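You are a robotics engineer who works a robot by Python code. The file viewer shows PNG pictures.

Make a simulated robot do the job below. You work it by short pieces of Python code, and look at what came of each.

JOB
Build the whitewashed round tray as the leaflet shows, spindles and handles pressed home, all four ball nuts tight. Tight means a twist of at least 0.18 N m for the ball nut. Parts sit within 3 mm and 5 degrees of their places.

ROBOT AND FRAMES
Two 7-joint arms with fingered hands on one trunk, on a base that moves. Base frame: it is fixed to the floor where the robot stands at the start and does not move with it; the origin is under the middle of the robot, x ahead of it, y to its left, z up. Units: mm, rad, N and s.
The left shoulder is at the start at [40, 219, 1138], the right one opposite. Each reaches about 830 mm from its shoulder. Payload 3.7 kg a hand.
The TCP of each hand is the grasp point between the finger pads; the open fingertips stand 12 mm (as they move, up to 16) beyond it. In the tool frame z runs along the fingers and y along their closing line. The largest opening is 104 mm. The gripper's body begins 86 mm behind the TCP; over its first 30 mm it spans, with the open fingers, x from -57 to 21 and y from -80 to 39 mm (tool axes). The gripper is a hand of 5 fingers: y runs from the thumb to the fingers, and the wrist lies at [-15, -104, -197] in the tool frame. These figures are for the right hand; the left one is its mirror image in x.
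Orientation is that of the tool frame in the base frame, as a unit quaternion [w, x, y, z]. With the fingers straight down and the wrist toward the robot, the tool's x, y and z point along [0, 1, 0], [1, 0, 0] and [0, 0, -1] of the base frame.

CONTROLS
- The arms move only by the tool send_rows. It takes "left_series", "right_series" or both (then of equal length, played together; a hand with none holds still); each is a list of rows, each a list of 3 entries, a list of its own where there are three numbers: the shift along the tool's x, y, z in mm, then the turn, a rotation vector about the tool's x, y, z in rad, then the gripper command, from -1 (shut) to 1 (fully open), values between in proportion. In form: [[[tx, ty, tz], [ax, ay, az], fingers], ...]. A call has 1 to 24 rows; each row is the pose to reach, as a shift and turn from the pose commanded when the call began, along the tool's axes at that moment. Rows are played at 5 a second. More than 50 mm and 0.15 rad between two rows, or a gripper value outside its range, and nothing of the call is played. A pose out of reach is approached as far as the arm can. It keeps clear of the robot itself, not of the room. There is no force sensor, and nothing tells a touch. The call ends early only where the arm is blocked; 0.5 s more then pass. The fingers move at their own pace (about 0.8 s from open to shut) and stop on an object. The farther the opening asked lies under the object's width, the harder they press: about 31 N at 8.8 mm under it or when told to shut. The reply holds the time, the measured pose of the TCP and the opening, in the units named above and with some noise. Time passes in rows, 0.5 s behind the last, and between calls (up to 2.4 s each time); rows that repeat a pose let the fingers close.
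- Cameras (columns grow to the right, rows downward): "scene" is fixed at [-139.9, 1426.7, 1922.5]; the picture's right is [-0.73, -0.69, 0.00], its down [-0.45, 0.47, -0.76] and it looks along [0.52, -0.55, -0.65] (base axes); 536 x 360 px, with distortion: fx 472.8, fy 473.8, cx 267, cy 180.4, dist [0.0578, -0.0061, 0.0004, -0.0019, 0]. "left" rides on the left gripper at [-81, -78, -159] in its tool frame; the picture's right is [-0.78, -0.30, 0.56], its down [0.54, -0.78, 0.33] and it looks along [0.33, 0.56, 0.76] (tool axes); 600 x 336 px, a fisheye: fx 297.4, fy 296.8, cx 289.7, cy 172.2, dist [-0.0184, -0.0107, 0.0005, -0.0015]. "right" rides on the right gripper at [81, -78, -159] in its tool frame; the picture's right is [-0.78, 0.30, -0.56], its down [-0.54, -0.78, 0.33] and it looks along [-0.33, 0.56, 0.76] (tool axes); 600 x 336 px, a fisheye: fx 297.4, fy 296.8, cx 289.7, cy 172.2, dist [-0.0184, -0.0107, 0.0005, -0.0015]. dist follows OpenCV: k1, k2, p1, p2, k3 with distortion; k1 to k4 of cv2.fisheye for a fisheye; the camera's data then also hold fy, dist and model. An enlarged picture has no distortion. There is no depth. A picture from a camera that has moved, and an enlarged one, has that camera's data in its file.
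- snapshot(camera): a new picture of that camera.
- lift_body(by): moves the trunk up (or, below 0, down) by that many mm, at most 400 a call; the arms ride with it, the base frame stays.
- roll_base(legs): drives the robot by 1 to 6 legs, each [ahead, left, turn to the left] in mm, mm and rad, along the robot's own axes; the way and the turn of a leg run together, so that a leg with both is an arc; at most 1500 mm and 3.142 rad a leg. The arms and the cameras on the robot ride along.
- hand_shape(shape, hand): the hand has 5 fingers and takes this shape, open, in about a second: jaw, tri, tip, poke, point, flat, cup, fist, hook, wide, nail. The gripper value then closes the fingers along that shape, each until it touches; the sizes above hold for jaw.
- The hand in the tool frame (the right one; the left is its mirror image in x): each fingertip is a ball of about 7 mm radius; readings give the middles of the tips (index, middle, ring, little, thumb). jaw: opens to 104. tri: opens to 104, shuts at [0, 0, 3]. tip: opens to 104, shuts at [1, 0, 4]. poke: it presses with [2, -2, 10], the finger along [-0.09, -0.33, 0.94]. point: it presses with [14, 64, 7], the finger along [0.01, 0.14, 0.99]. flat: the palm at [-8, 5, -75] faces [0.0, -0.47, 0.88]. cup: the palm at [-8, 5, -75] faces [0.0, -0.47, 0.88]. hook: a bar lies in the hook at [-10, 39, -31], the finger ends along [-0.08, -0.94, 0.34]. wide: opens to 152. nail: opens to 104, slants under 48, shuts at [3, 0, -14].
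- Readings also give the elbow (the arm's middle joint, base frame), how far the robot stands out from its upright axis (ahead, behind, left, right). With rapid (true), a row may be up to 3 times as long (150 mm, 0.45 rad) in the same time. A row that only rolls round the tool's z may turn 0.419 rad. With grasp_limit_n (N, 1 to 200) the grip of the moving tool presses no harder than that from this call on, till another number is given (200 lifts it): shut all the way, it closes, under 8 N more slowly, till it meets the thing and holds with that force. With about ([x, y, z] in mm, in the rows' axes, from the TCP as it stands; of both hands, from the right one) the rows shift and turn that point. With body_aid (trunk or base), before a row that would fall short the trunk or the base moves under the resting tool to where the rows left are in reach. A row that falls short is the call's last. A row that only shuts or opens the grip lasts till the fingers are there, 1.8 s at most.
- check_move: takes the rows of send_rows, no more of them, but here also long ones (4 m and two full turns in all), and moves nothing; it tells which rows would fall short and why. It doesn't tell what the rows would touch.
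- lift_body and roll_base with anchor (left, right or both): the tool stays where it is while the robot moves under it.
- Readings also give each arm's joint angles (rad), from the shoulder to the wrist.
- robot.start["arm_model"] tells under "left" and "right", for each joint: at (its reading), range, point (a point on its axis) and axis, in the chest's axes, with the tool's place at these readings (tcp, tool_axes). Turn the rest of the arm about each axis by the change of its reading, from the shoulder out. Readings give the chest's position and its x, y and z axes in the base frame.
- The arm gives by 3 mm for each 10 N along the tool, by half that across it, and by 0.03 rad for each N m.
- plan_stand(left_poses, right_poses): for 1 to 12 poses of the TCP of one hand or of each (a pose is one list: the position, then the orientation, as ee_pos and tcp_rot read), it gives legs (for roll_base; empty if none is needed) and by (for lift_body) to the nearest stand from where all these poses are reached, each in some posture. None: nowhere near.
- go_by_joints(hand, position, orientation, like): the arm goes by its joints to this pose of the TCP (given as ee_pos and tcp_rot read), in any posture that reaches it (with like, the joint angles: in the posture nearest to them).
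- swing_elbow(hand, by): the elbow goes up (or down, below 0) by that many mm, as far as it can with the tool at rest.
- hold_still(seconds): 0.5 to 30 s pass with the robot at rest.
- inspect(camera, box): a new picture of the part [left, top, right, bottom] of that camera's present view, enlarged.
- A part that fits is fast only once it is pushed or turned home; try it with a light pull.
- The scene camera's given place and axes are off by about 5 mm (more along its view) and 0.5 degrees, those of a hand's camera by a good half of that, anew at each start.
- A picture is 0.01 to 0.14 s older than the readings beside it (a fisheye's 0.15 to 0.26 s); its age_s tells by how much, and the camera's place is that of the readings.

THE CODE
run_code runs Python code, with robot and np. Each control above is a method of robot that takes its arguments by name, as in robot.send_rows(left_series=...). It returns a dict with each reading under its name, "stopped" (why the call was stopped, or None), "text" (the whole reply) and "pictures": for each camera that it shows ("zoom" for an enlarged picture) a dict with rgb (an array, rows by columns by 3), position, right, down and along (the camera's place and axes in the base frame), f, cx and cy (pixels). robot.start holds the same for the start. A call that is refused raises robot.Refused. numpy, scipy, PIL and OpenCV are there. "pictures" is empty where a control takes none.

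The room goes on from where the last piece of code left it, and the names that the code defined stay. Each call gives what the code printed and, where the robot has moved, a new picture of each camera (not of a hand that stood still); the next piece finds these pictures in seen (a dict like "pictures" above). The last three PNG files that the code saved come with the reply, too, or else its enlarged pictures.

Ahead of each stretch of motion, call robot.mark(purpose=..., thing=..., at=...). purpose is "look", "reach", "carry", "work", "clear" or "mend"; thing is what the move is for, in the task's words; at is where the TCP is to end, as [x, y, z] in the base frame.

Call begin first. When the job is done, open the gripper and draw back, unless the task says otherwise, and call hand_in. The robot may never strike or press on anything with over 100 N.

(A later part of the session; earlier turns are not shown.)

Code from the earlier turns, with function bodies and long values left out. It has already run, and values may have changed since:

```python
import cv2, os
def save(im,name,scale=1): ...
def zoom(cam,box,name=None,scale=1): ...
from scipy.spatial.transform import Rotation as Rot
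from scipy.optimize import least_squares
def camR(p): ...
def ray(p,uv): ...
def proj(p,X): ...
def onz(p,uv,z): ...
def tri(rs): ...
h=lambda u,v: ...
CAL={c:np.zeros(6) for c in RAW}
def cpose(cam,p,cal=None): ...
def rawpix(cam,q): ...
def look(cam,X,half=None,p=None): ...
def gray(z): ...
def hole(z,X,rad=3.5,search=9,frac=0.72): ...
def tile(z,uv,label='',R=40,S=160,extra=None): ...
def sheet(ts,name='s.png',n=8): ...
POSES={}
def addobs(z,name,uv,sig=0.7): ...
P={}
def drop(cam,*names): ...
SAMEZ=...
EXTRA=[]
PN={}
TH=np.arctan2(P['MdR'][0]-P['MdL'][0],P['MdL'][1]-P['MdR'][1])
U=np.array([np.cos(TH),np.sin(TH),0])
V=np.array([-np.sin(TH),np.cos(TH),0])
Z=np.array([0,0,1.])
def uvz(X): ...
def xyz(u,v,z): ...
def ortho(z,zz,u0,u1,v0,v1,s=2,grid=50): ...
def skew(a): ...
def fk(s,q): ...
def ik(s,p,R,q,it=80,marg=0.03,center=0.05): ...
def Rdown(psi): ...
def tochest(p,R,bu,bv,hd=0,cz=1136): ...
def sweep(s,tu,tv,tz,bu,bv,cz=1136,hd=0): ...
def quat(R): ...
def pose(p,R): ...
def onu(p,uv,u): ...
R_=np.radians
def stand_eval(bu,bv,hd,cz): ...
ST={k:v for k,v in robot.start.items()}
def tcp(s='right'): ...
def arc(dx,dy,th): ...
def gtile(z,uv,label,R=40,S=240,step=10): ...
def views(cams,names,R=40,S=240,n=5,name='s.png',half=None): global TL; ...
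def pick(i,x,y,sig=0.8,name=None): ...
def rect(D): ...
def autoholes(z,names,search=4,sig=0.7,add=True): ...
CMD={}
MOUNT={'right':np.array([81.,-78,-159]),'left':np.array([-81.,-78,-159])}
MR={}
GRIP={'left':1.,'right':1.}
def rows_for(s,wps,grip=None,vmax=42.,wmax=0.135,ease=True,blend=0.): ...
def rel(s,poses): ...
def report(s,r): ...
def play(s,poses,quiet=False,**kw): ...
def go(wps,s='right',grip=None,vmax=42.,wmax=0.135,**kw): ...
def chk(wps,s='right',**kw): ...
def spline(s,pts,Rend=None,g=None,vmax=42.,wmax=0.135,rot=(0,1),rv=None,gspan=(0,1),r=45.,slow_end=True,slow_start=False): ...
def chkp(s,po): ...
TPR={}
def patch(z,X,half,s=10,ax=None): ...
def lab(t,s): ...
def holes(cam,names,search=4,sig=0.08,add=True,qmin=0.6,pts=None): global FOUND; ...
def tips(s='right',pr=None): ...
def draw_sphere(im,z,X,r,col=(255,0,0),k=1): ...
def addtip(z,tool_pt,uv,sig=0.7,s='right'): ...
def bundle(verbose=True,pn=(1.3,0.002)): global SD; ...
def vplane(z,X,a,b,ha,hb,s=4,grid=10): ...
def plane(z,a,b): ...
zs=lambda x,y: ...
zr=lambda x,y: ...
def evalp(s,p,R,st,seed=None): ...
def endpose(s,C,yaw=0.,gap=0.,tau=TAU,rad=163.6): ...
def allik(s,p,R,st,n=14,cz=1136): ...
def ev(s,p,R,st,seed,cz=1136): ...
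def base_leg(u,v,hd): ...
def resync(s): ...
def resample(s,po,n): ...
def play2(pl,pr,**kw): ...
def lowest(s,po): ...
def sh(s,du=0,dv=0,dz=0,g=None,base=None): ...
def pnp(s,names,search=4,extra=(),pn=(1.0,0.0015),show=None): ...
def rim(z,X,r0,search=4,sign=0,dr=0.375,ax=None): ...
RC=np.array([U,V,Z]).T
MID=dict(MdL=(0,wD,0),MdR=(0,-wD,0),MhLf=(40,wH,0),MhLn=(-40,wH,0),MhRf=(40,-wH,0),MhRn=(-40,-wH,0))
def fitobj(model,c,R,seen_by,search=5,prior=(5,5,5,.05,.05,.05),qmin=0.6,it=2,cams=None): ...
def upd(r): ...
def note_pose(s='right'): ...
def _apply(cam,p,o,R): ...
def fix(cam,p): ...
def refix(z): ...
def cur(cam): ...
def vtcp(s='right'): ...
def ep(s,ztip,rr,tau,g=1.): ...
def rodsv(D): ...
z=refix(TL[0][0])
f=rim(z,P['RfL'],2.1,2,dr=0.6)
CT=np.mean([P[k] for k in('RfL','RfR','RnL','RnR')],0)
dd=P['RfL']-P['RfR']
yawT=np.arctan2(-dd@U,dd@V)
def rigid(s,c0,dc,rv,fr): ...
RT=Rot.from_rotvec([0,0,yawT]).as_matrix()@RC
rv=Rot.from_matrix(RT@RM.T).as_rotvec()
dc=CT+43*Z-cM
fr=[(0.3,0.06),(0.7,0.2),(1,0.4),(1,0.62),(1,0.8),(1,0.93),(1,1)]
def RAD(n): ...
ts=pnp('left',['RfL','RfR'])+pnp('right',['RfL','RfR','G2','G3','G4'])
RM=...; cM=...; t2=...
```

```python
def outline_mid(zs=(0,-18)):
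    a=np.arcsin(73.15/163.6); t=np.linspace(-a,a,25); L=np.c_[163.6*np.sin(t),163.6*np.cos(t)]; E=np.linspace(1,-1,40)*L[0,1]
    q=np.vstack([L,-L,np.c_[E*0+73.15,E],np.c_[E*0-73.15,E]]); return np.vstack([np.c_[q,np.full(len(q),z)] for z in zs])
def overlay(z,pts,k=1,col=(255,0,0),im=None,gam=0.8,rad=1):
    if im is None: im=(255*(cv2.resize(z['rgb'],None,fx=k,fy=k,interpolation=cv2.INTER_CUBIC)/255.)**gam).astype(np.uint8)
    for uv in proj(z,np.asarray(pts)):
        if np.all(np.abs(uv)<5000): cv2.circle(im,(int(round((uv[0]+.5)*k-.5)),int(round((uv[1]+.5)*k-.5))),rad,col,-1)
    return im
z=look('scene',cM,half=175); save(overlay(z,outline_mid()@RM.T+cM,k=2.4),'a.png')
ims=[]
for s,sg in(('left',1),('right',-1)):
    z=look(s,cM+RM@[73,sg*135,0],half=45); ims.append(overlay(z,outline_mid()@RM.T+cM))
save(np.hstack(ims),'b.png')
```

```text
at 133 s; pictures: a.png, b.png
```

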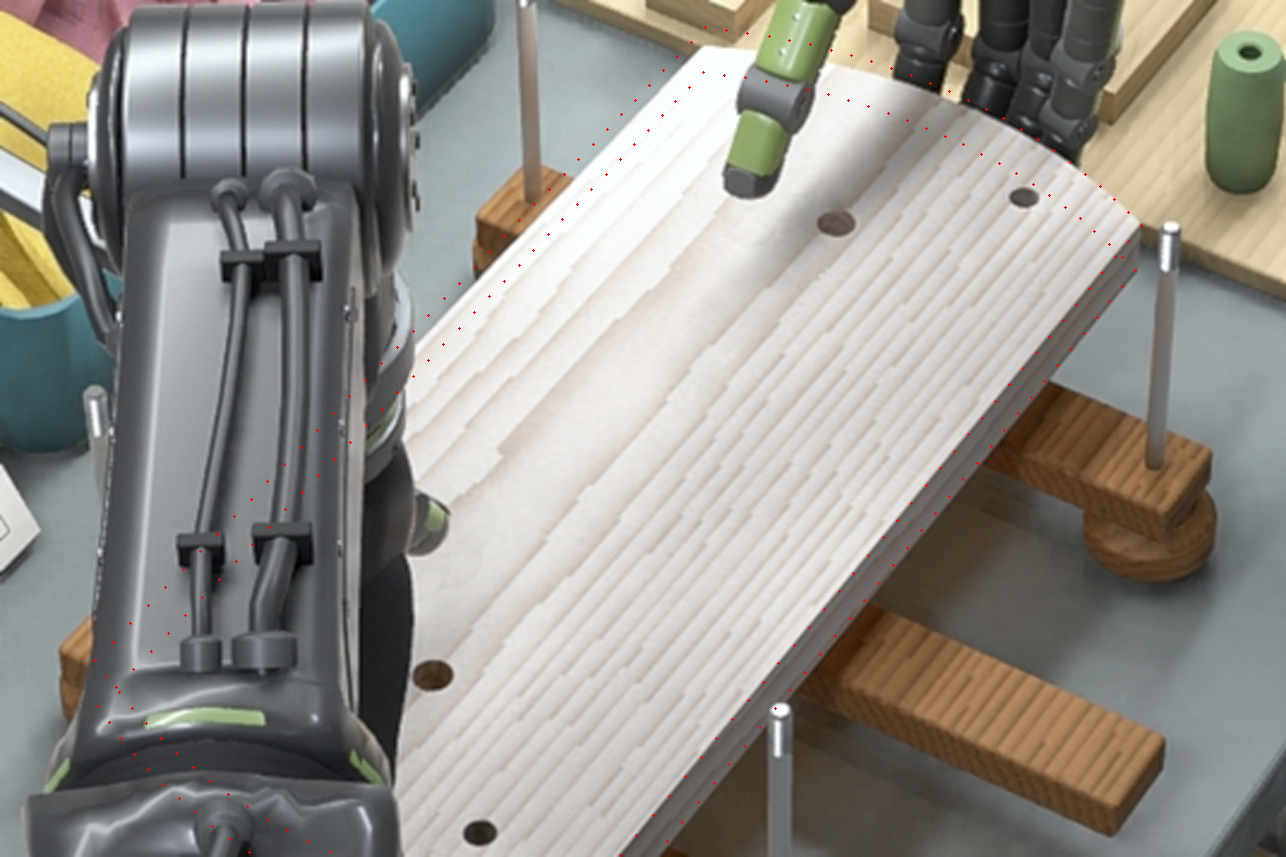

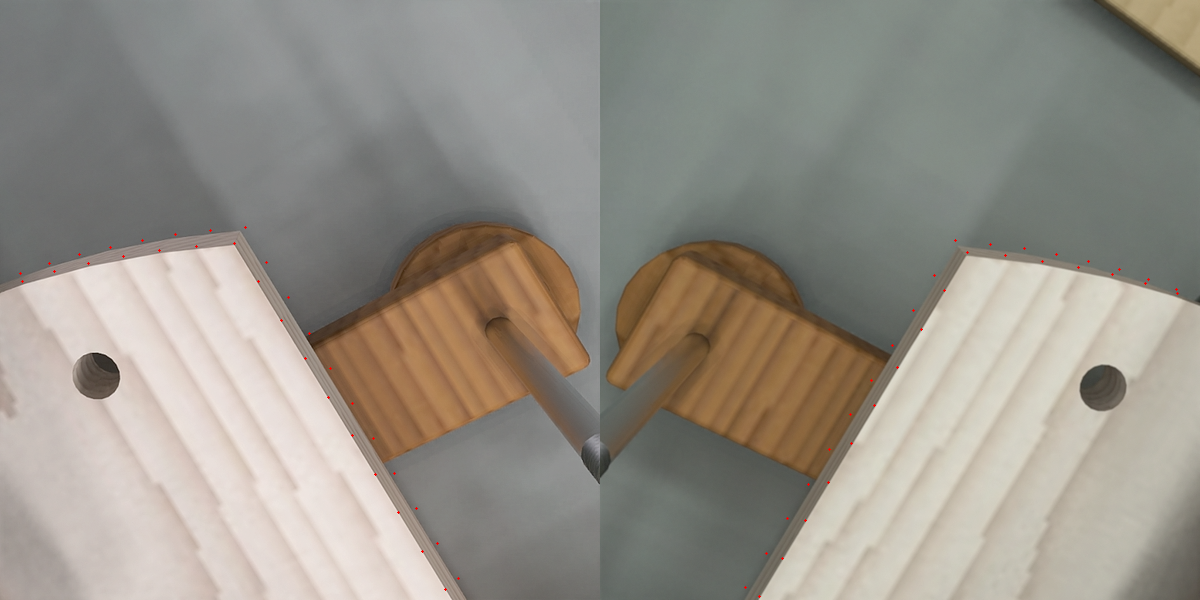

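```python
def fitobj(model,c,R,seen_by,search=5,prior=(5,5,5,.05,.05,.05),qmin=0.6,it=2,extra=(),rad=None,quiet=False):
    c=np.array(c,float); c0,R0=c.copy(),R.copy(); zs={}; rad=rad or RAD
    for cam,names in seen_by.items():
        p=cur(cam)
        for n in names:
            z=look(cam,c+R@np.array(model[n]),p=p)
            if z is not None: zs[cam,n]=z
    for k in range(it):
        ob=[(np.array(m,float),z,np.array(uv,float),z['cam'],'x') for m,z,uv in extra];ts=[]
        for (cam,n),z in zs.items():
            f=rim(z,c+R@np.array(model[n]),rad(n)-(0.25 if cam=='scene' else 0),search if k==0 else min(search,2.5),ax=(R[:,0],R[:,1]))
            if f is None: continue
            ts.append(lab(f[3],f'{cam[0]}{n} {f[1]:.1f} {f[2]:.1f}'))
            if f[2]>=(qmin if cam!='scene' else qmin-0.1): ob.append((np.array(model[n],float),z,proj(z,f[0]),cam,n))
        def res(x):
            Rn=Rot.from_rotvec(RC@x[3:]).as_matrix()@R0; cn=c0+RC@x[:3]; r=[x/np.array(prior)]
            for m,z,uv,cam,n in ob:
                X=cn+Rn@m; r.append((proj(z,X)-uv)/z['f']*np.linalg.norm(X-z['position'])/(0.3 if cam=='scene' else 0.15))
            return np.concatenate(r)
        f=least_squares(res,np.zeros(6),loss='soft_l1',f_scale=2,x_scale=prior); R=Rot.from_rotvec(RC@f.x[3:]).as_matrix()@R0; c=c0+RC@f.x[:3]
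    sd=np.sqrt(np.diag(np.linalg.inv(f.jac.T@f.jac)))
    print('part',uvz(c).round(2),'rot mrad',(uvz(Rot.from_matrix(R@RC.T).as_rotvec())*1000).round(1),'sd',sd[:3].round(1),(sd[3:]*1000).round(0),'res',{o[3][0]+o[4]+(str(i) if o[4]=='x' else ''):float(np.abs(f.fun[6+2*i:8+2*i]).max().round(1)) for i,o in enumerate(ob)})
    return c,R,ts
zs_=look('scene',cM,half=175); k=2.4; px=lambda x,y:((x+.5)/k-.5,(y+.5)/k-.5); vc=np.sqrt(163.6**2-73.15**2)
zl=look('left',cM+RM@[73,135,0],half=45); zr_=look('right',cM+RM@[73,-135,0],half=45)
ex=[((73.15,-vc,0),zs_,px(700,45)),((-73.15,-vc,0),zs_,px(1139,226)),((73.15,vc,0),zl,(237,247)),((73.15,-vc,0),zr_,(965-600,255))]
cM,RM,t2=fitobj(MID,cM,RM,{'left':['MdL','MhLf'],'right':['MdR','MhRf'],'scene':['MhRn','MhLn','MdL','MdR']},search=4,prior=(5,5,5,.02,.1,.03),extra=ex); sheet(t2)
ts=holes('scene',['RnL','RnR','RfR','G1'],add=False); print({n:uvz(f[2]-P[n]) for n,f in FOUND.items()})
```

```text
part [695.43 598.98 919.41] rot mrad [  6.1 -22.6 -10. ] sd [0.1 0.1 0.3] [2. 8. 1.] res {'sx0': 8.1, 'sx1': 2.8, 'lx2': 7.3, 'rx3': 3.6, 'lMdL': 1.9, 'lMhLf': 2.7, 'rMdR': 2.1, 'rMhRf': 1.8, 'sMhRn': 1.0, 'sMhLn': 1.4, 'sMdL': 3.6, 'sMdR': 2.4}
{'RnL': array([-0.08, -0.1 ,  0.  ]), 'RnR': array([0.1 , 0.03, 0.  ]), 'RfR': array([0.32, 0.08, 0.  ]), 'G1': array([-0.04, -0.05,  0.  ])}
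at 133 s; pictures: s.png
```

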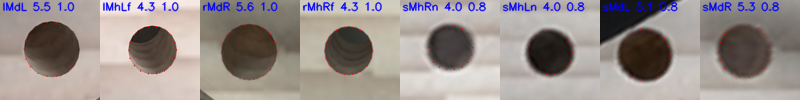

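```python
def joint(model,c,R,seen_by,map_by,search=4,prior=(5,5,5,.05,.05,.05),qmin=0.6,it=2,extra=(),mextra=(),rad=None,pn=(0.9,0.002),ssig=0.25):
    """part pose and hand-camera poses together; map points stay fixed"""
    c=np.array(c,float); c0,R0=c.copy(),R.copy(); zs={}; rad=rad or RAD; hc=[s for s in('left','right') if s in seen_by or s in map_by or any(e[1]['cam']==s for e in list(extra)+list(mextra))]
    for cam,names in seen_by.items():
        for n in names:
            z=look(cam,c+R@np.array(model[n]))
            if z is not None: zs[cam,n,1]=z
    for cam,names in map_by.items():
        for n in names:
            z=look(cam,P[n])
            if z is not None: zs[cam,n,0]=z
    pids=[note_pose(s) for s in hc]; ps=np.array([pn[0]]*3+[pn[1]]*3); x=np.r_[np.zeros(6),np.concatenate([PN.get(p,TPR[p]/2) for p in pids]) if pids else []]
    nrm=lambda z,uv:(np.array(uv,float)-[z['cx'],z['cy']])/z['f']
    for k in range(it):
        ob=[(np.array(m,float),1,z['cam'],nrm(z,uv),'x%d'%i,1.5) for i,(m,z,uv) in enumerate(extra)]+[(np.array(m,float),0,z['cam'],nrm(z,uv),'m%d'%i,1.5) for i,(m,z,uv) in enumerate(mextra)];ts=[]
        for (cam,n,isp),z in zs.items():
            z=refix(z); X=c+R@np.array(model[n]) if isp else P[n]
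            f=rim(z,X,rad(n)-(0.25 if cam=='scene' and n[0]!='R' else 0),search if k==0 else min(search,2.5),ax=(R[:,0],R[:,1]) if isp else None)
            if f is None: continue
            ts.append(lab(f[3],f'{cam[0]}{n} {f[1]:.1f} {f[2]:.1f}'))
            if f[2]>=(qmin if cam!='scene' else qmin-0.1): ob.append((np.array(model[n],float) if isp else P[n],isp,cam,nrm(z,proj(z,f[0])),n,1.))
        sc=cur('scene')
        def res(x):
            Rn=Rot.from_rotvec(RC@x[3:6]).as_matrix()@R0; cn=c0+RC@x[:3]; r=[x[:6]/np.array(prior)]; cp={'scene':(sc['position'],camR(sc))}
            for i,(s,p) in enumerate(zip(hc,pids)):
                d=x[6+6*i:12+6*i]; r.append((d-TPR[p]/2)/ps); e=CAL[s]+d; o,Rc=POSES[p]; cp[s]=(o+Rc@e[:3],Rc@Rot.from_rotvec(e[3:]).as_matrix())
            for m,isp,cam,xy,n,w in ob:
                q=cp[cam][1].T@((cn+Rn@m if isp else m)-cp[cam][0]); r.append((q[:2]-xy*q[2])*q[2]/np.linalg.norm(q)/(w*(ssig if cam=='scene' else 0.1)))
            return np.concatenate(r)
        f=least_squares(res,x,loss='soft_l1',f_scale=2,x_scale=np.r_[prior,np.tile(ps,len(hc))]); x=f.x; R=Rot.from_rotvec(RC@x[3:6]).as_matrix()@R0; c=c0+RC@x[:3]
        for i,p in enumerate(pids): PN[p]=x[6+6*i:12+6*i].copy()
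    sd=np.sqrt(np.diag(np.linalg.inv(f.jac.T@f.jac))); o0=6+6*len(hc)
    print('part',uvz(c).round(2),'rot mrad',(uvz(Rot.from_matrix(R@RC.T).as_rotvec())*1000).round(1),'sd',sd[:3].round(1),(sd[3:6]*1000).round(0),'res',{o[2][0]+o[4]:float(np.abs(f.fun[o0+2*i:o0+2+2*i]).max().round(1)) for i,o in enumerate(ob)})
    for s in hc: p,Rt=vtcp(s); print(' ',s,'tcp',uvz(p).round(1),'minus cmd',uvz(p-CMD[s][0]).round(1),(uvz(Rot.from_matrix(Rt@CMD[s][1].T).as_rotvec())*1000).round(0))
    return c,R,ts
mex=[(P['bfL'],zl,(499,327)),(P['bfR'],zr_,(697-600,343))]
cM,RM,t2=joint(MID,cM,RM,{'left':['MdL','MhLf'],'right':['MdR','MhRf'],'scene':['MhRn','MhLn','MdL','MdR']},{'left':['RfL'],'right':['RfR','G2','G3']},prior=(5,5,5,.02,.1,.03),extra=ex,mextra=mex); sheet(t2)
```

```text
part [694.98 599.34 919.25] rot mrad [ 7.9 -7.7 -8.1] sd [0.1 0.1 0.2] [2. 6. 1.] res {'sx0': 4.1, 'sx1': 2.5, 'lx2': 5.3, 'rx3': 2.0, 'lm0': 3.0, 'rm1': 3.3, 'lMdL': 0.9, 'lMhLf': 0.4, 'rMdR': 1.1, 'rMhRf': 1.0, 'sMhRn': 1.4, 'sMhLn': 0.7, 'sMdL': 2.3, 'sMdR': 1.4, 'lRfL': 1.3, 'rRfR': 1.0, 'rG2': 0.8, 'rG3': 0.2}
  left tcp [709.  724.  925.3] minus cmd [0.1 0.4 1.4] [-1. -2. -3.]
  right tcp [706.8 477.6 920. ] minus cmd [-0.1 -0.1  0.8] [ 4. -3.  1.]
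at 133 s; pictures: s.png
```

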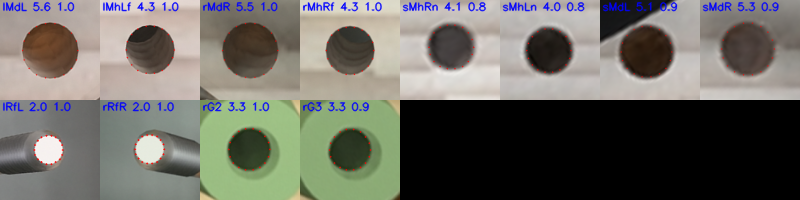

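```python
rv=Rot.from_matrix(RT@RM.T).as_rotvec(); dc=CT+14*Z-cM
fr=[(1,0.12),(1,0.25),(1,0.36),(1,0.47),(1,0.6),(1,0.74),(1,0.88),(1,1)]
r=play2(rigid('left',cM,dc,rv,fr),rigid('right',cM,dc,rv,fr))
cM,RM,t2=joint(MID,CT+19*Z,RT,{'left':['MdL','MhLf'],'right':['MdR','MhRf'],'scene':['MhRn','MhLn','MdL','MdR']},{'left':['RfL'],'right':['RfR','G2','G3'],'scene':['RnL','RnR']},search=6,prior=(5,5,8,.05,.1,.03)); sheet(t2)
z=look('scene',cM,half=175); save(z['rgb'],'a.png',2)
```

```text
t=135.3 left cmd [708.6 723.3 893.5] psi 94.2 err [-0.3  1.4  1.2] None rot [ 4. -1.  3.] open 84.7 
t=135.3 right cmd [707.5 477.4 890.8] psi -94.8 err [ 0.7 -0.3  1.4] None rot [-4.  2. -2.] open 85.0 
part [695.25 598.87 895.39] rot mrad [-0.  -9.  -3.1] sd [0.1 0.1 0.2] [2. 7. 1.] res {'lMdL': 0.2, 'lMhLf': 0.2, 'rMdR': 0.8, 'rMhRf': 0.6, 'sMhRn': 0.5, 'sMhLn': 0.5, 'sMdL': 0.5, 'sMdR': 0.4, 'lRfL': 0.2, 'rRfR': 0.4, 'rG2': 0.4, 'rG3': 0.3, 'sRnL': 0.3, 'sRnR': 0.4}
  left tcp [708.8 722.8 894.1] minus cmd [ 0.3 -0.5  0.7] [ 3. -2.  3.]
  right tcp [707.9 477.6 891.4] minus cmd [0.5 0.2 0.6] [-1.  2. -2.]
at 135 s; pictures: scene, right, left, s.png, a.png
```

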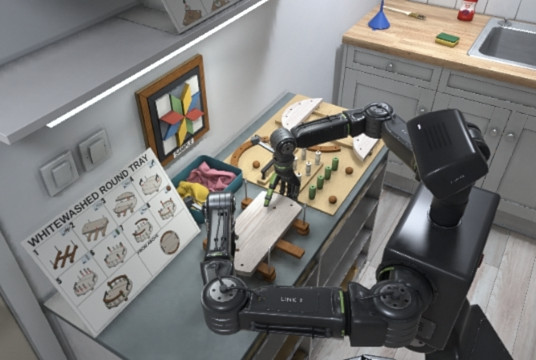

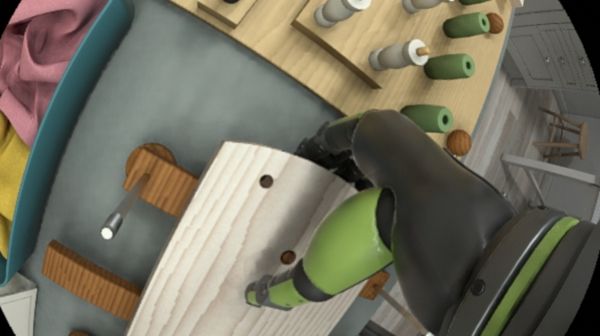

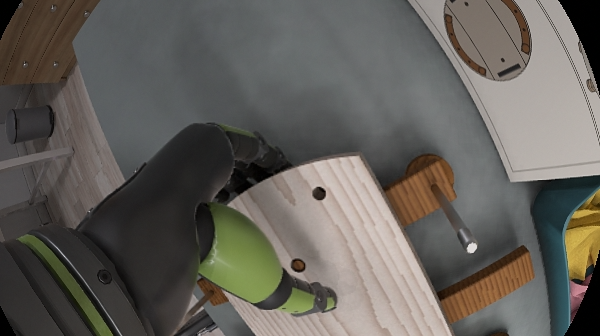

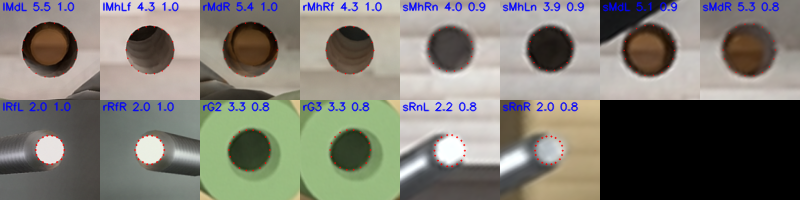

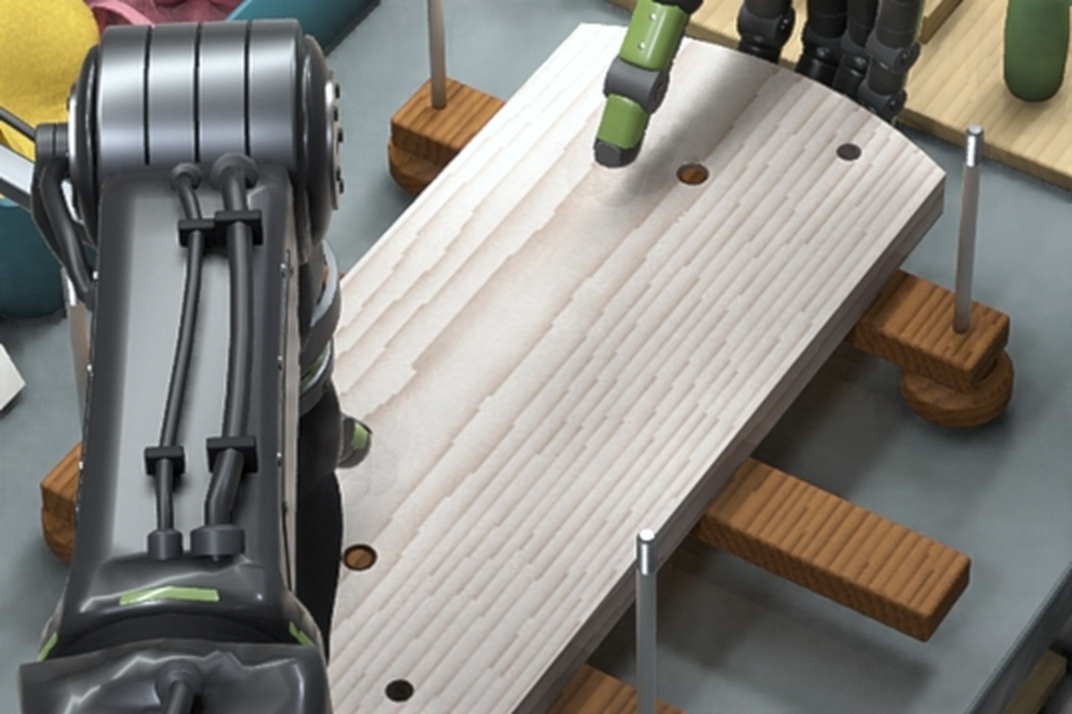

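```python
def Rtilt(psi,tilt,roll=0.):
    """Rdown(psi), fingers then swung by tilt toward the finger side (wrist goes lower), then about the closing line"""
    R=Rdown(psi); return R@Rot.from_rotvec([-tilt,0,0]).as_matrix()@Rot.from_rotvec([0,roll,0]).as_matrix()
print(uvz(Rtilt(0,0.3)[:,2]))
tray=np.array([CT+xyz(a,b,c) for a,b,c in[(146,0,60),(-146,0,60),(-146,0,20),(104,101,100),(104,-101,100),(-104,101,100),(-104,-101,100),(-104,101,20),(0,140,20),(0,-140,20)]])
Cc=xyz(325,805,1100); GS=(232,385,30); best=[]
for ps in range(-40,31,10):
  for tl in (0,10,20,30,40):
    R=Rtilt(R_(ps),R_(tl)); uv=rawpix('left',(tray-Cc)@(R@MR['left']))
    m=min(uv[:,0].min()-345,570-uv[:,0].max(),uv[:,1].min()-10,326-uv[:,1].max()); best.append((round(m),ps,tl))
best.sort(reverse=True)
for m,ps,tl in best[:6]:
    R=Rtilt(R_(ps),R_(tl)); p=Cc-R@MOUNT['left']; print(m,ps,tl,uvz(p).round(),uvz(p+R@[15,-104,-197]).round(),ev('left',p,R,GS,np.array(ST['left_joint angles'])))
```

```text
[ 0.3   0.   -0.96]
19 -10 40 [ 499.  857. 1028.] [ 298.  907. 1112.] (0, 0.34, 4)
-1 -20 40 [ 505.  826. 1028.] [ 316.  910. 1112.] (0, 0.4, 4)
-9 -10 30 [ 484.  859. 1001.] [ 301.  907. 1120.] (0, 0.44, 3)
-18 0 40 [ 487.  886. 1028.] [ 281.  901. 1112.] (0, 0.39, 3)
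-23 0 30 [ 472.  886. 1001.] [ 283.  901. 1120.] (0, 0.39, 3)
-32 -20 30 [ 491.  831. 1001.] [ 319.  909. 1120.] (0, 0.48, 3)
at 135 s; pictures: none, as the robot has not moved
```

```python
def from_stand(p,R,st):
    """the pose that the hand must have now, to be at p,R once the base is at the stand st"""
    x,y,th=ST['robot x, y, heading']; Q=Rot.from_rotvec([0,0,th-TH-R_(st[2])]).as_matrix(); return np.array([x,y,0])+Q@(p-xyz(st[0],st[1],0)),Q@R
Rp=Rtilt(R_(-12),R_(40)); pp=xyz(305,830,1065)-Rp@MOUNT['left']; pl_,Rl_=from_stand(pp,Rp,GS)
pr_,Rr_=from_stand(xyz(760,250,1030),Rdown(0),GS); print(uvz(pl_),uvz(pr_))
robot.mark(purpose='clear',thing='middle plank',at=[float(x) for x in pr_])
def chain(s,*fs):
    """join path pieces; each f(s) makes rows from the commanded pose"""
    keep=(CMD[s],GRIP[s]); out=[]
    for f in fs:
        po=f(s) if callable(f) else f; out+=po; CMD[s]=(po[-1][0],po[-1][1]); GRIP[s]=po[-1][2]
    CMD[s],GRIP[s]=keep; return out
a=[sh('left',0,3,0,1),sh('left',0,10,0,1),sh('left',0,15,5,1)]; b=[sh('right',0,-3,0,1),sh('right',0,-10,0,1),sh('right',0,-15,5,1)]
poL=chain('left',a,lambda s:spline(s,[CMD[s][0]+xyz(0,10,135),pl_],Rl_,rot=(0.27,1),r=50))
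poR=chain('right',b,lambda s:spline(s,[CMD[s][0]+xyz(0,-5,135),pr_],Rr_,rot=(0.3,1),r=50))
print(lowest('left',poL),lowest('right',poR))
if chkp('left',poL) and chkp('right',poR):
    n=max(len(poL),len(poR)); poR=poR+[poR[-1]]*(n-len(poR)); poL=poL+[poL[-1]]*(n-len(poL))
    r=play2(poL,poR,grasp_limit_n=200); print(ST['left_joint angles'],ST['right_joint angles'],ST['left_fingertips'],ST['right_fingertips'])
```

```text
[650.69 931.84 993.34] [ 585.56  249.68 1030.  ]
[ 849.  849.  854.  895.  937.  950.  963.  974.  983.  988.  991.  993.  995.  997. 1000.  995.  987.  980.  973.  967.  961.  955.  950.  946.] [ 847.  847.  852.  892.  932.  967.  985.  992.  995.  999. 1002. 1006. 1010. 1013. 1017. 1019.]
24 rows: every row is in reach
16 rows: every row is in reach
t=141.7 left cmd [650.7 931.8 993.3] psi -41.5 err [-0.3 -0.2 -0.3] None rot [ 3. -1.  2.] open 97.9 
t=141.7 right cmd [ 585.6  249.7 1030. ] psi -29.5 err [-0.7 -1.3 -1.6] None rot [ 3. -1. -3.] open 97.2 
[1.669, 1.627, -1.848, 1.993, 2.84, -0.356, -1.422] [1.934, 1.485, -1.58, 2.258, 1.199, -1.627, 1.232] [[-6.5, 57.0, 3.1], [12.1, 59.4, 5.0], [28.7, 59.1, 1.6], [43.3, 56.3, -20.0], [0.7, -59.2, 3.1]] [[6.2, 59.1, 3.1], [-10.6, 59.5, 4.4], [-28.0, 59.4, 0.0], [-42.6, 57.6, -19.3], [0.9, -60.0, 1.1]]
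at 142 s; pictures: scene, right, left
```

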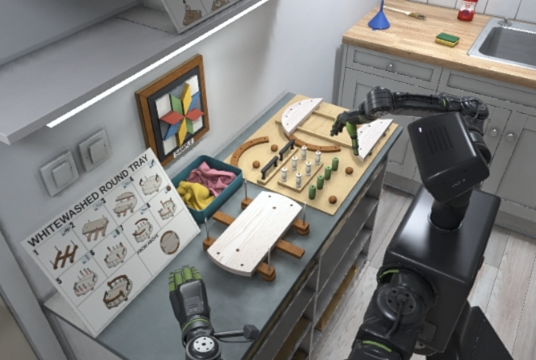

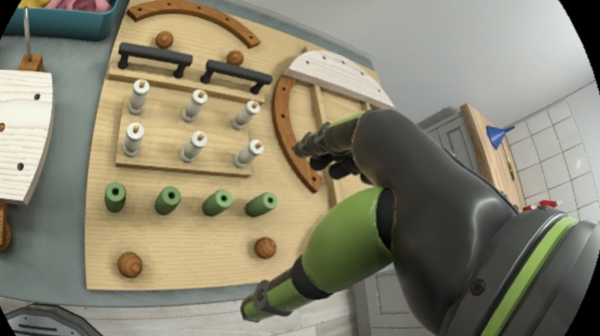

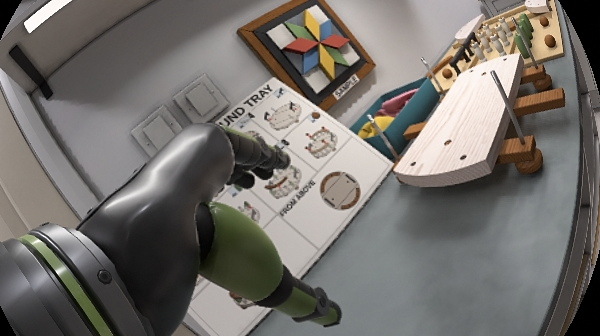

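```python
for n in MID: P['T'+n]=cM+RM@np.array(MID[n])
_R=RAD
def RAD(n): return 2.05 if n[0]=='R' else 5.5 if 'Md' in n else 4.35 if 'Mh' in n else (3.6 if n[-1] in '15' else 4.35) if n.lstrip('T')[0] in 'FN' else 3.3 if n[0]=='G' else 3.6
ax=np.array([[-101.4,0],[-54.6,30.2],[0,40.7],[54.6,30.2],[101.4,0]])
for i in range(5): P['E%d'%(i+1)]=xyz(783-ax[i,0]*0.993,75.7+ax[i,1],861.4)
SAMEZ[1]=SAMEZ[1]+['E%d'%i for i in range(1,6)]; SAMEZ.append(['T'+n for n in MID])
ts=holes('right',['G1','G2','G3','G4','A1','A2','A3','A4','A5','E1','E2','E3','E4','TMhRf','TMhRn','TMdR','RfR','F1','F2'])+holes('scene',['T'+n for n in MID]+['E2','E3','E4','E5'],search=3)+holes('left',['TMhLf','TMhLn','TMdL'])
sheet(ts,'a.png',n=12); bundle()
for n in ['TMdL','TMdR','RfL','RnR','bfL','E1','E3','A3','G1']: print(n,uvz(P[n]),SD[n])
z=look('left',xyz(640,705,880),half=70); save(vplane(z,xyz(640,714,880),U,Z,70,40,s=8),'b.png')
```

```text
scene [ 1.75 -0.01 17.81] [-3.14  1.    0.96] +- [1.3 1.1 1.8] [0.7 0.8 0.8]
left [-1.01 -1.06 -2.13] [ 6.45 -4.62  4.23] +- [0.7 0.5 0.8] [1.1 0.9 1.1]
right [-0.82  3.69  2.34] [-0.4   0.77 -1.98] +- [0.4 0.4 0.7] [0.9 0.8 1. ]
rms 0.41 bad [] tips [-0.7 -0.  -0.4  0.5 -0.2  0.5  0.3 -0.8]
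TMdL [695.69 699.41 895.46] [0.61 0.61 0.73]
Traceback (most recent call last):
  File "code63", line 10, in <module>
    for n in ['TMdL','TMdR','RfL','RnR','bfL','E1','E3','A3','G1']: print(n,uvz(P[n]),SD[n])
                                                                                      ~~^^^
KeyError: 'TMdR'
at 153 s; pictures: a.png
```

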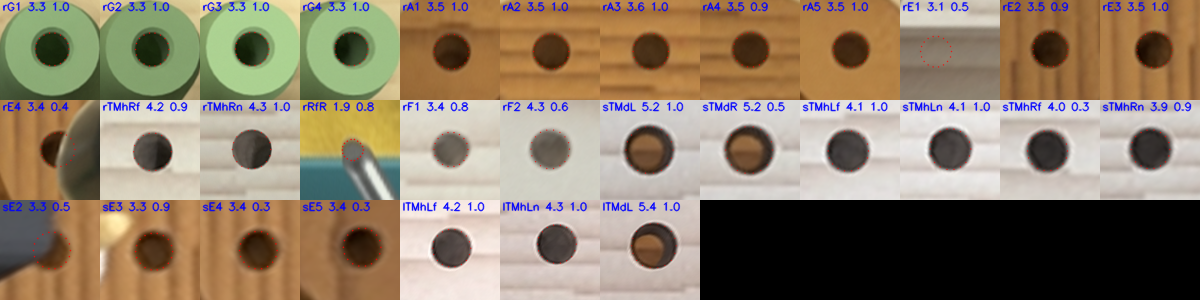

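```python
def holes(cam,names,search=4,sig=0.08,add=True,qmin=0.6,pts=None):
    p=cur(cam); ts=[]; pts=pts or P; global FOUND; FOUND={}
    for n in names:
        z=look(cam,pts[n],p=p)
        if z is None: continue
        f=rim(z,pts[n],RAD(n)-(0.25 if cam=='scene' and n[0]!='R' else 0),search)
        if f is None: continue
        Xc,r,q,t=f; ts.append(lab(t,f'{cam[0]}{n} {r:.1f} {q:.1f}'))
        if q>=qmin:
            FOUND[n]=(z,proj(z,Xc),Xc,r)
            if add: addobs(z,n,proj(z,Xc),max(0.4,sig*z['f']/((Xc-z['position'])@z['along'])))
    return ts
ts=holes('scene',['TMdR','TMhRf','E4','E5'],search=3)
z=look('left',xyz(640,705,880),half=70); save(vplane(z,xyz(640,714,880),U,Z,70,35,s=7),'b.png')
for n in ['S1','S2','S3','S4','S5','S6']: P[n]=np.r_[P[n][:2]-2.5*U[:2]-2*V[:2],919.]
views(['scene','right'],['S1','S2','S3','S4','S5','S6'],R=60,S=200,n=6)
```

```text
at 159 s; pictures: b.png, s.png
```

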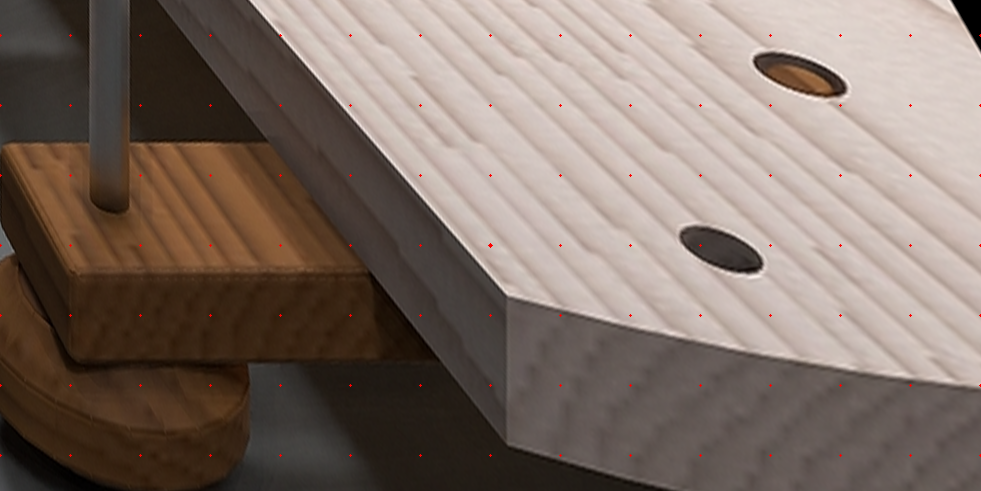

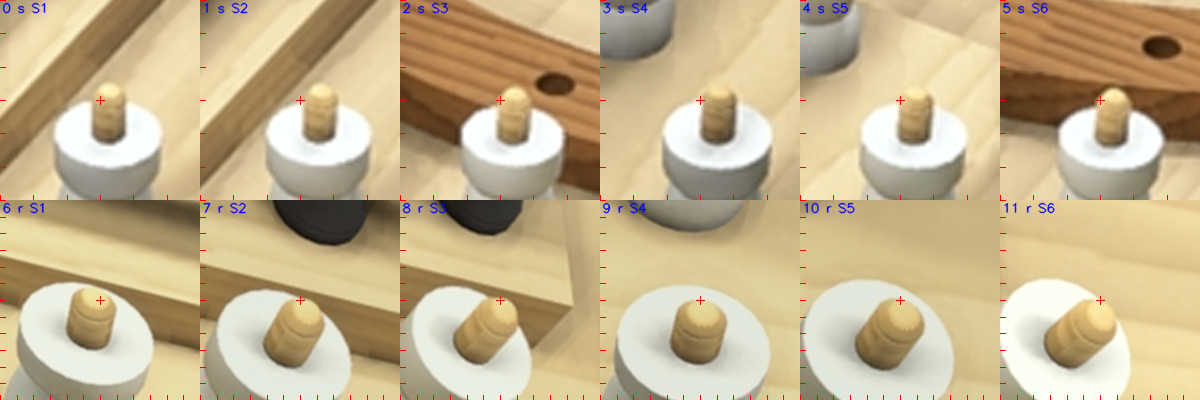

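```python
for i,(x,y) in enumerate([(110,90),(321,90),(514,93),(719,91),(917,93),(1114,95),(95,298),(303,309),(501,311),(700,315),(903,315),(1096,316)]): pick(i,x,y,1.0)
SAMEZ.append(['S%d'%i for i in range(1,7)]); bundle(False)
for i in range(1,7): print(uvz(P['S%d'%i]),end=' ')
print()
ts=[]
for z,n,*_ in TL:
    z=refix(z); f=rim(z,P[n]-10*Z,9,2.5,dr=0.8); ts.append(lab(f[3],'%.1f %.1f'%f[1:3])); 
    if f[2]>0.5: P['s'+n]=P[n]-10*Z; addobs(z,'s'+n,proj(z,f[0]),0.8)
SAMEZ.append(['sS%d'%i for i in range(1,7)]); bundle(False); sheet(ts,'s.png',12)
for i in range(1,7): print(uvz(P['sS%d'%i]),end=' ')
ZH=look('right',xyz(812,275,885),half=125); save(ZH['rgb'],'a.png',2); ZHs=look('scene',xyz(812,275,885),half=125); save(ZHs['rgb'],'b.png',2)
```

```text
[751.71 336.89 922.65] [751.68 267.5  922.66] [750.98 197.6  922.65] [696.64 337.4  922.65] [696.51 267.41 922.65] [696.2  198.16 922.66] 
[752.07 336.85 913.21] [751.83 266.97 913.21] [751.46 196.98 913.21] [697.09 337.09 913.21] [696.77 267.19 913.21] [696.54 197.27 913.22]
at 162 s; pictures: s.png, a.png, b.png
```

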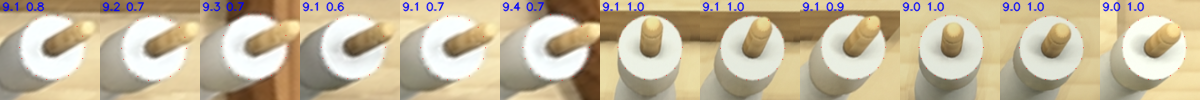

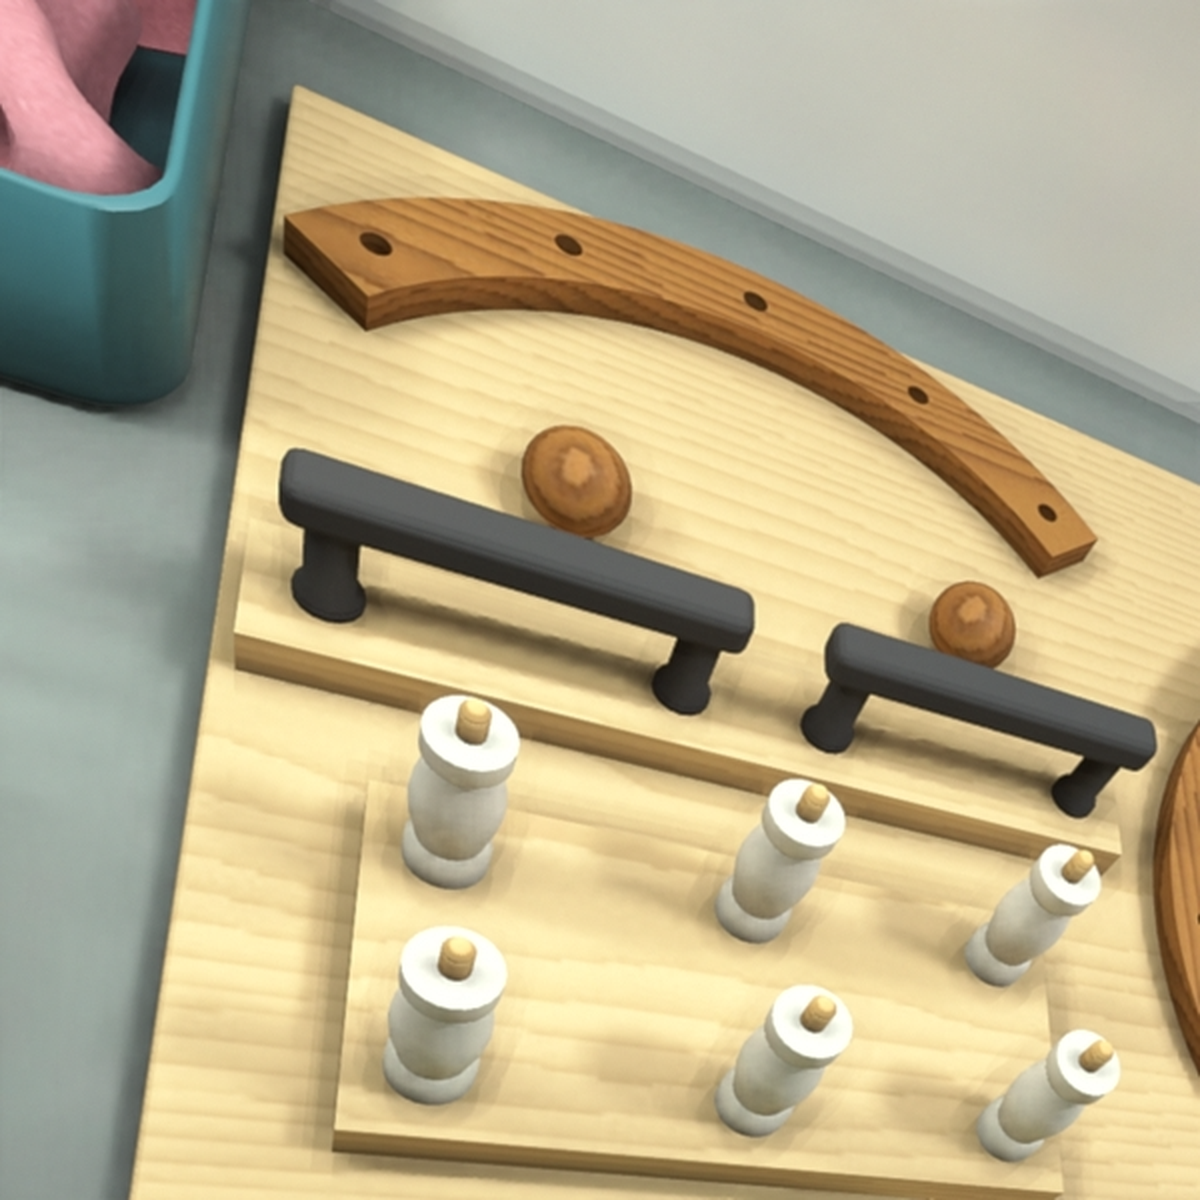

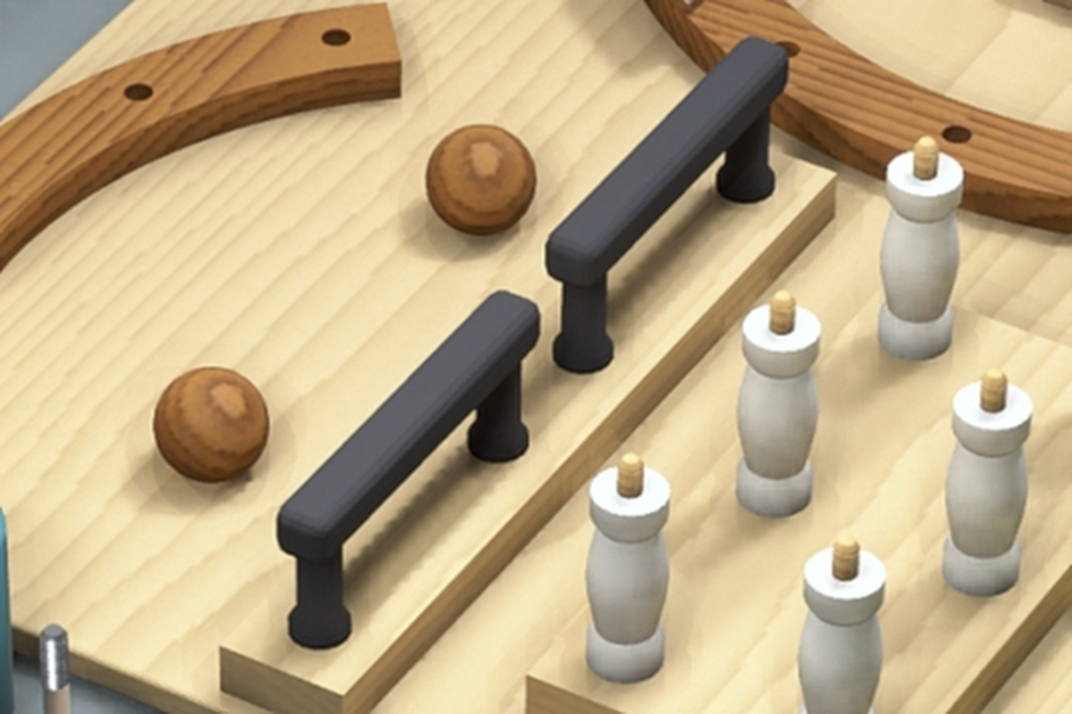

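```python
ZH,ZHs=refix(ZH),refix(ZHs)
def t2(a,b,nm=''):
    X,e=tri([ray(ZH,h(*a)),ray(ZHs,h(*b))]); print(nm,uvz(X).round(1),e); return X
t2((236,632),(346,694),'rack L');t2((1120,853),(836,175),'rack R');t2((1050,561),(400,61),'rail top');t2((1040,577),(401,97),'rail foot');t2((1097,540),(386,3),'rail top out')
P['B3']=t2((577,481),(212,424),'B3');P['B4']=t2((972,625),(482,179),'B4')
print('ball dia',116/2/ZHs['f']*np.linalg.norm(P['B3']-ZHs['position'])*((P['B3']-ZHs['position'])@ZHs['along']/np.linalg.norm(P['B3']-ZHs['position']))**2)
for a,b in [((328,595),(319,625)),((682,690),(498,439)),((827,728),(583,351)),((1076,797),(745,182))]: t2(a,b,'foot')
im1=vplane(ZH,xyz(809,270,880),-V,Z,130,30,s=4); im2=vplane(ZHs,xyz(809,270,880),-V,Z,130,30,s=4)
save(np.vstack([(255*(i/255.)**0.6) for i in(im1,im2)]),'a.png')
ts=[]
for cam in('scene','right'):
  for n in('B1','B2'):
    z=look(cam,P[n]-3*U+2*Z); d=P[n]-z['position']; d/=np.linalg.norm(d); a=np.cross(d,Z); a/=np.linalg.norm(a)
    f=rim(z,P[n]-3*U+2*Z,14,6,dr=0.75,ax=(a,np.cross(d,a))); ts.append(lab(f[3],'%.1f %.1f'%f[1:3])); addobs(z,n,proj(z,f[0]),0.8)
sheet(ts); bundle(False); print(uvz(P['B1']),uvz(P['B2']))
```

```text
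rack L [800.1 380.9 863.8] [0.3, 0.3]
rack R [799.4 149.  863.8] [0.4, 0.4]
rail top [918.7 160.7 859.9] [0.7, 0.7]
rail foot [918.9 160.6 850. ] [0.6, 0.6]
rail top out [934.9 141.4 861.1] [0.0, 0.0]
B3 [880.  311.6 861.7] [0.2, 0.2]
B4 [874.5 195.  862.7] [0.3, 0.3]
ball dia 27.64871439925697
foot [817.1 364.6 864.6] [0.2, 0.2]
foot [816.9 284.4 864.7] [0.0, 0.0]
foot [816.6 244.8 865.1] [0.3, 0.3]
foot [817.4 163.  863.4] [0.2, 0.2]
[569.64 336.29 861.34] [584.84 170.73 861.45]
at 170 s; pictures: a.png, s.png
```

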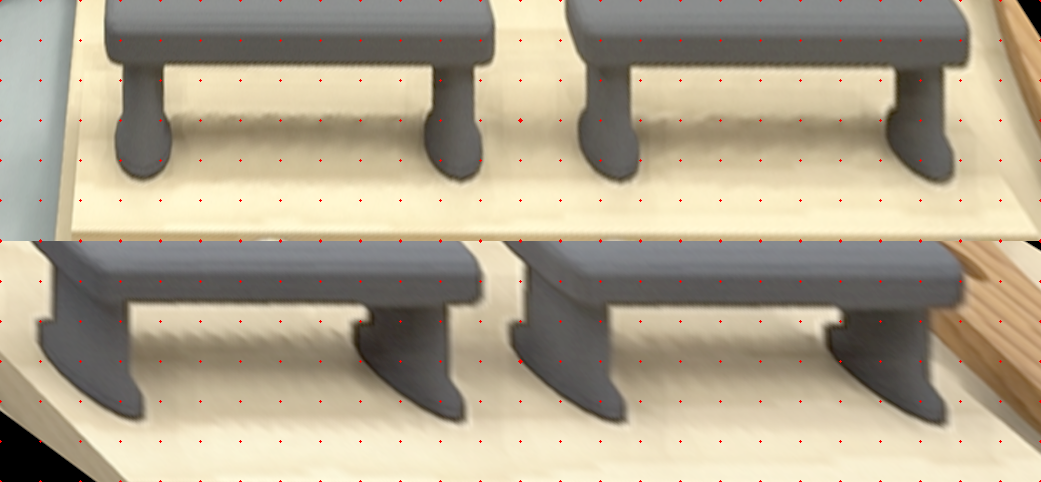

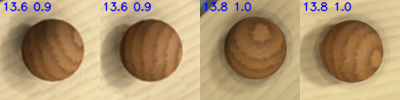

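```python
robot.mark(purpose='reach',thing='far side plank',at=[float(x) for x in xyz(910,-36,880)])
r=upd(robot.roll_base(legs=[base_leg(*GS)])); x,y,th=ST['robot x, y, heading']; print(r['stopped'],ST['clock'],uvz([x,y,0]),np.degrees(th-TH),ST['left_elbow'],ST['right_elbow'])
resync('left');resync('right')
```

```text
None 172.3 [228.07 389.89   0.  ] 30.189197160076557 [-181.9, 854.6, 1124.4] [565.1, 85.5, 1149.7]
left resync [478.5 877.8 994.5] psi -11.97 z [ 628.7 -134.  -766. ]
right resync [ 759.8  251.6 1030. ] psi 0.03 z [    1.8    -1.6 -1000. ]
at 173 s; pictures: scene, right, left
```

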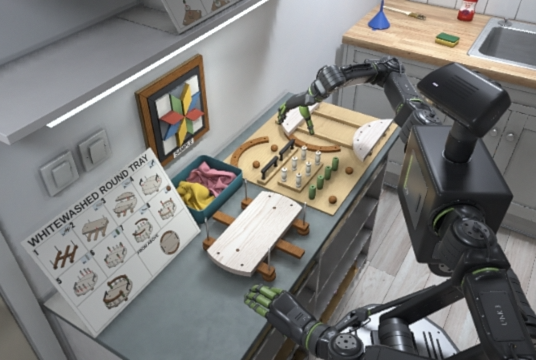

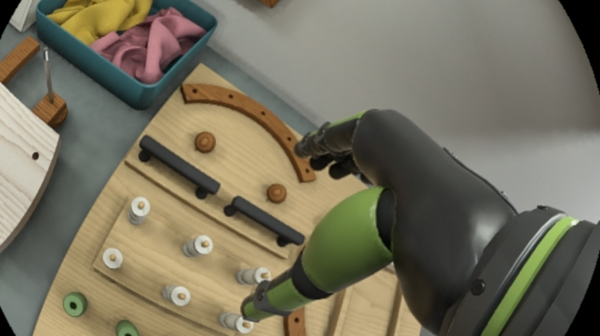

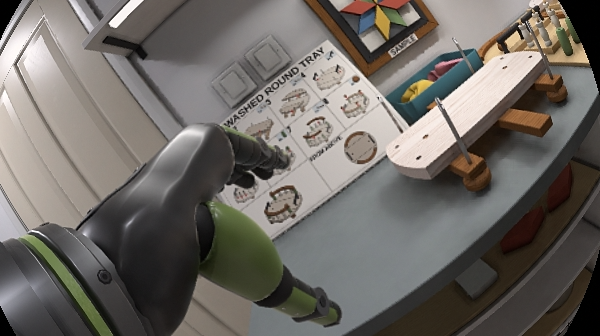

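```python
_R0=RAD
def RAD(n): return 9.05 if n[:2]=='sS' else _R0(n)
ts=holes('right',['A1','A2','A3','A4','A5','RfR','TMhRf','G1','sS1','sS2','sS4','sS5'])+holes('left',['TMhLf','TMhLn','TMhRn','TMhRf','RnL','RnR','RfL','RfR'],search=3)
sheet(ts,'a.png',n=10); bundle(); resync('right'); resync('left')
ZH2=look('right',xyz(817,265,900),half=110); save((255*(ortho(ZH2,904,780,850,140,400,s=4,grid=10)/255.)**0.6),'b.png')
cF=(P['F1']+P['F5'])/2; dd=P['F1']-P['F5']; yF=np.arctan2(-dd@U,dd@V); print(uvz(cF),yF,np.linalg.norm(dd),uvz(P['F3']-cF),uvz(P['F2']-cF))
```

```text
scene [ 2.04  0.14 17.88] [-3.03  0.9   0.85] +- [1.2 1.1 1.7] [0.6 0.8 0.7]
left [-1.04 -0.93 -2.1 ] [ 6.34 -4.42  4.09] +- [0.7 0.5 0.7] [1.  0.9 1. ]
right [-0.84  3.7   2.33] [-0.44  0.89 -1.94] +- [0.4 0.4 0.7] [0.8 0.8 0.9]
rms 0.42 bad [] tips [-0.7 -0.1 -0.5  0.4 -0.3  0.5  0.3 -0.8]
right resync [ 760.   251.7 1029.4] psi -0.04 z [    1.9    -1.4 -1000. ]
left resync [478.8 878.1 993.9] psi -11.96 z [ 628.2 -133.9 -766.5]
[894.66 -38.47 884.6 ] -0.004081378398420249 201.28962539737395 [40.68 -0.17  0.01] [30.35 54.1  -0.02]
at 184 s; pictures: a.png, b.png
```

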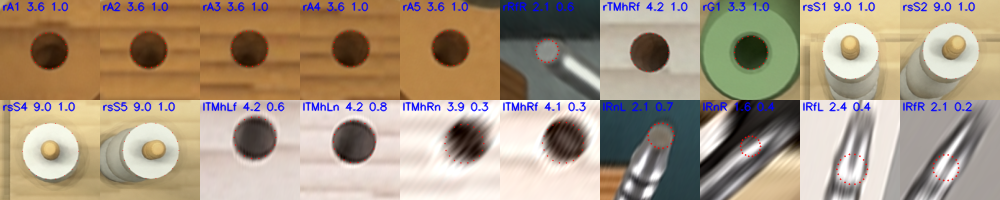

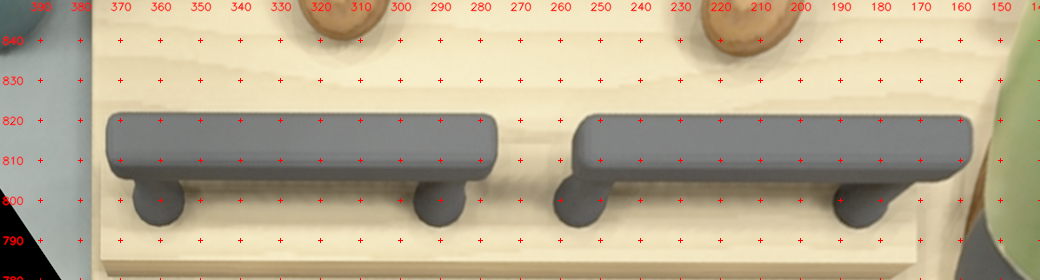

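```python
def G(w): return 2*w/104-1
SIDE={'1':(0,100.65,0),'2':(30.35,54.15,0),'3':(40.7,0,0),'4':(30.35,-54.15,0),'5':(0,-100.65,0)}
def SM(pre): return {pre+k:v for k,v in SIDE.items()}
RF=Rot.from_rotvec([0,0,yF]).as_matrix()@RC
pg=cF+RF@[14.4,5,-3.0]; Rg=Rdown(yF)
robot.mark(purpose='reach',thing='far side plank',at=[float(x) for x in pg])
po=spline('right',[pg+75*Z,pg],Rg,r=55); print(lowest('right',po))
if chkp('right',po):
    r=play('right',po)
    ts=pnp('right',['F1','F2','F3','F4','F5','E2','E3']); print([uvz(t-cF).round(1) for t in tips()]); sheet(ts)
```

```text
[1010. 1001.  992.  984.  975.  966.  958.  941.  909.  884.  871.]
11 rows: every row is in reach
t=188.0 right cmd [909.1 -33.5 881.6] psi -0.2 err [ 0.7  0.4 -0.8] None rot [-2. -4.  4.] open 97.2 
right pnp n=5 maxres 2.0 tcp [910.1 -32.6 881.3] minus cmd [ 1.   0.9 -0.3] [ 1.1 -1.5  4.1]
[array([74.5, 12.1, -6.3]), array([74.9, -4.7, -7.6]), array([ 74.8, -22.2,  -3.2]), array([ 73. , -36.8,  16.1]), array([-44.6,   6.7,  -4.5])]
at 190 s; pictures: scene, right, s.png
```

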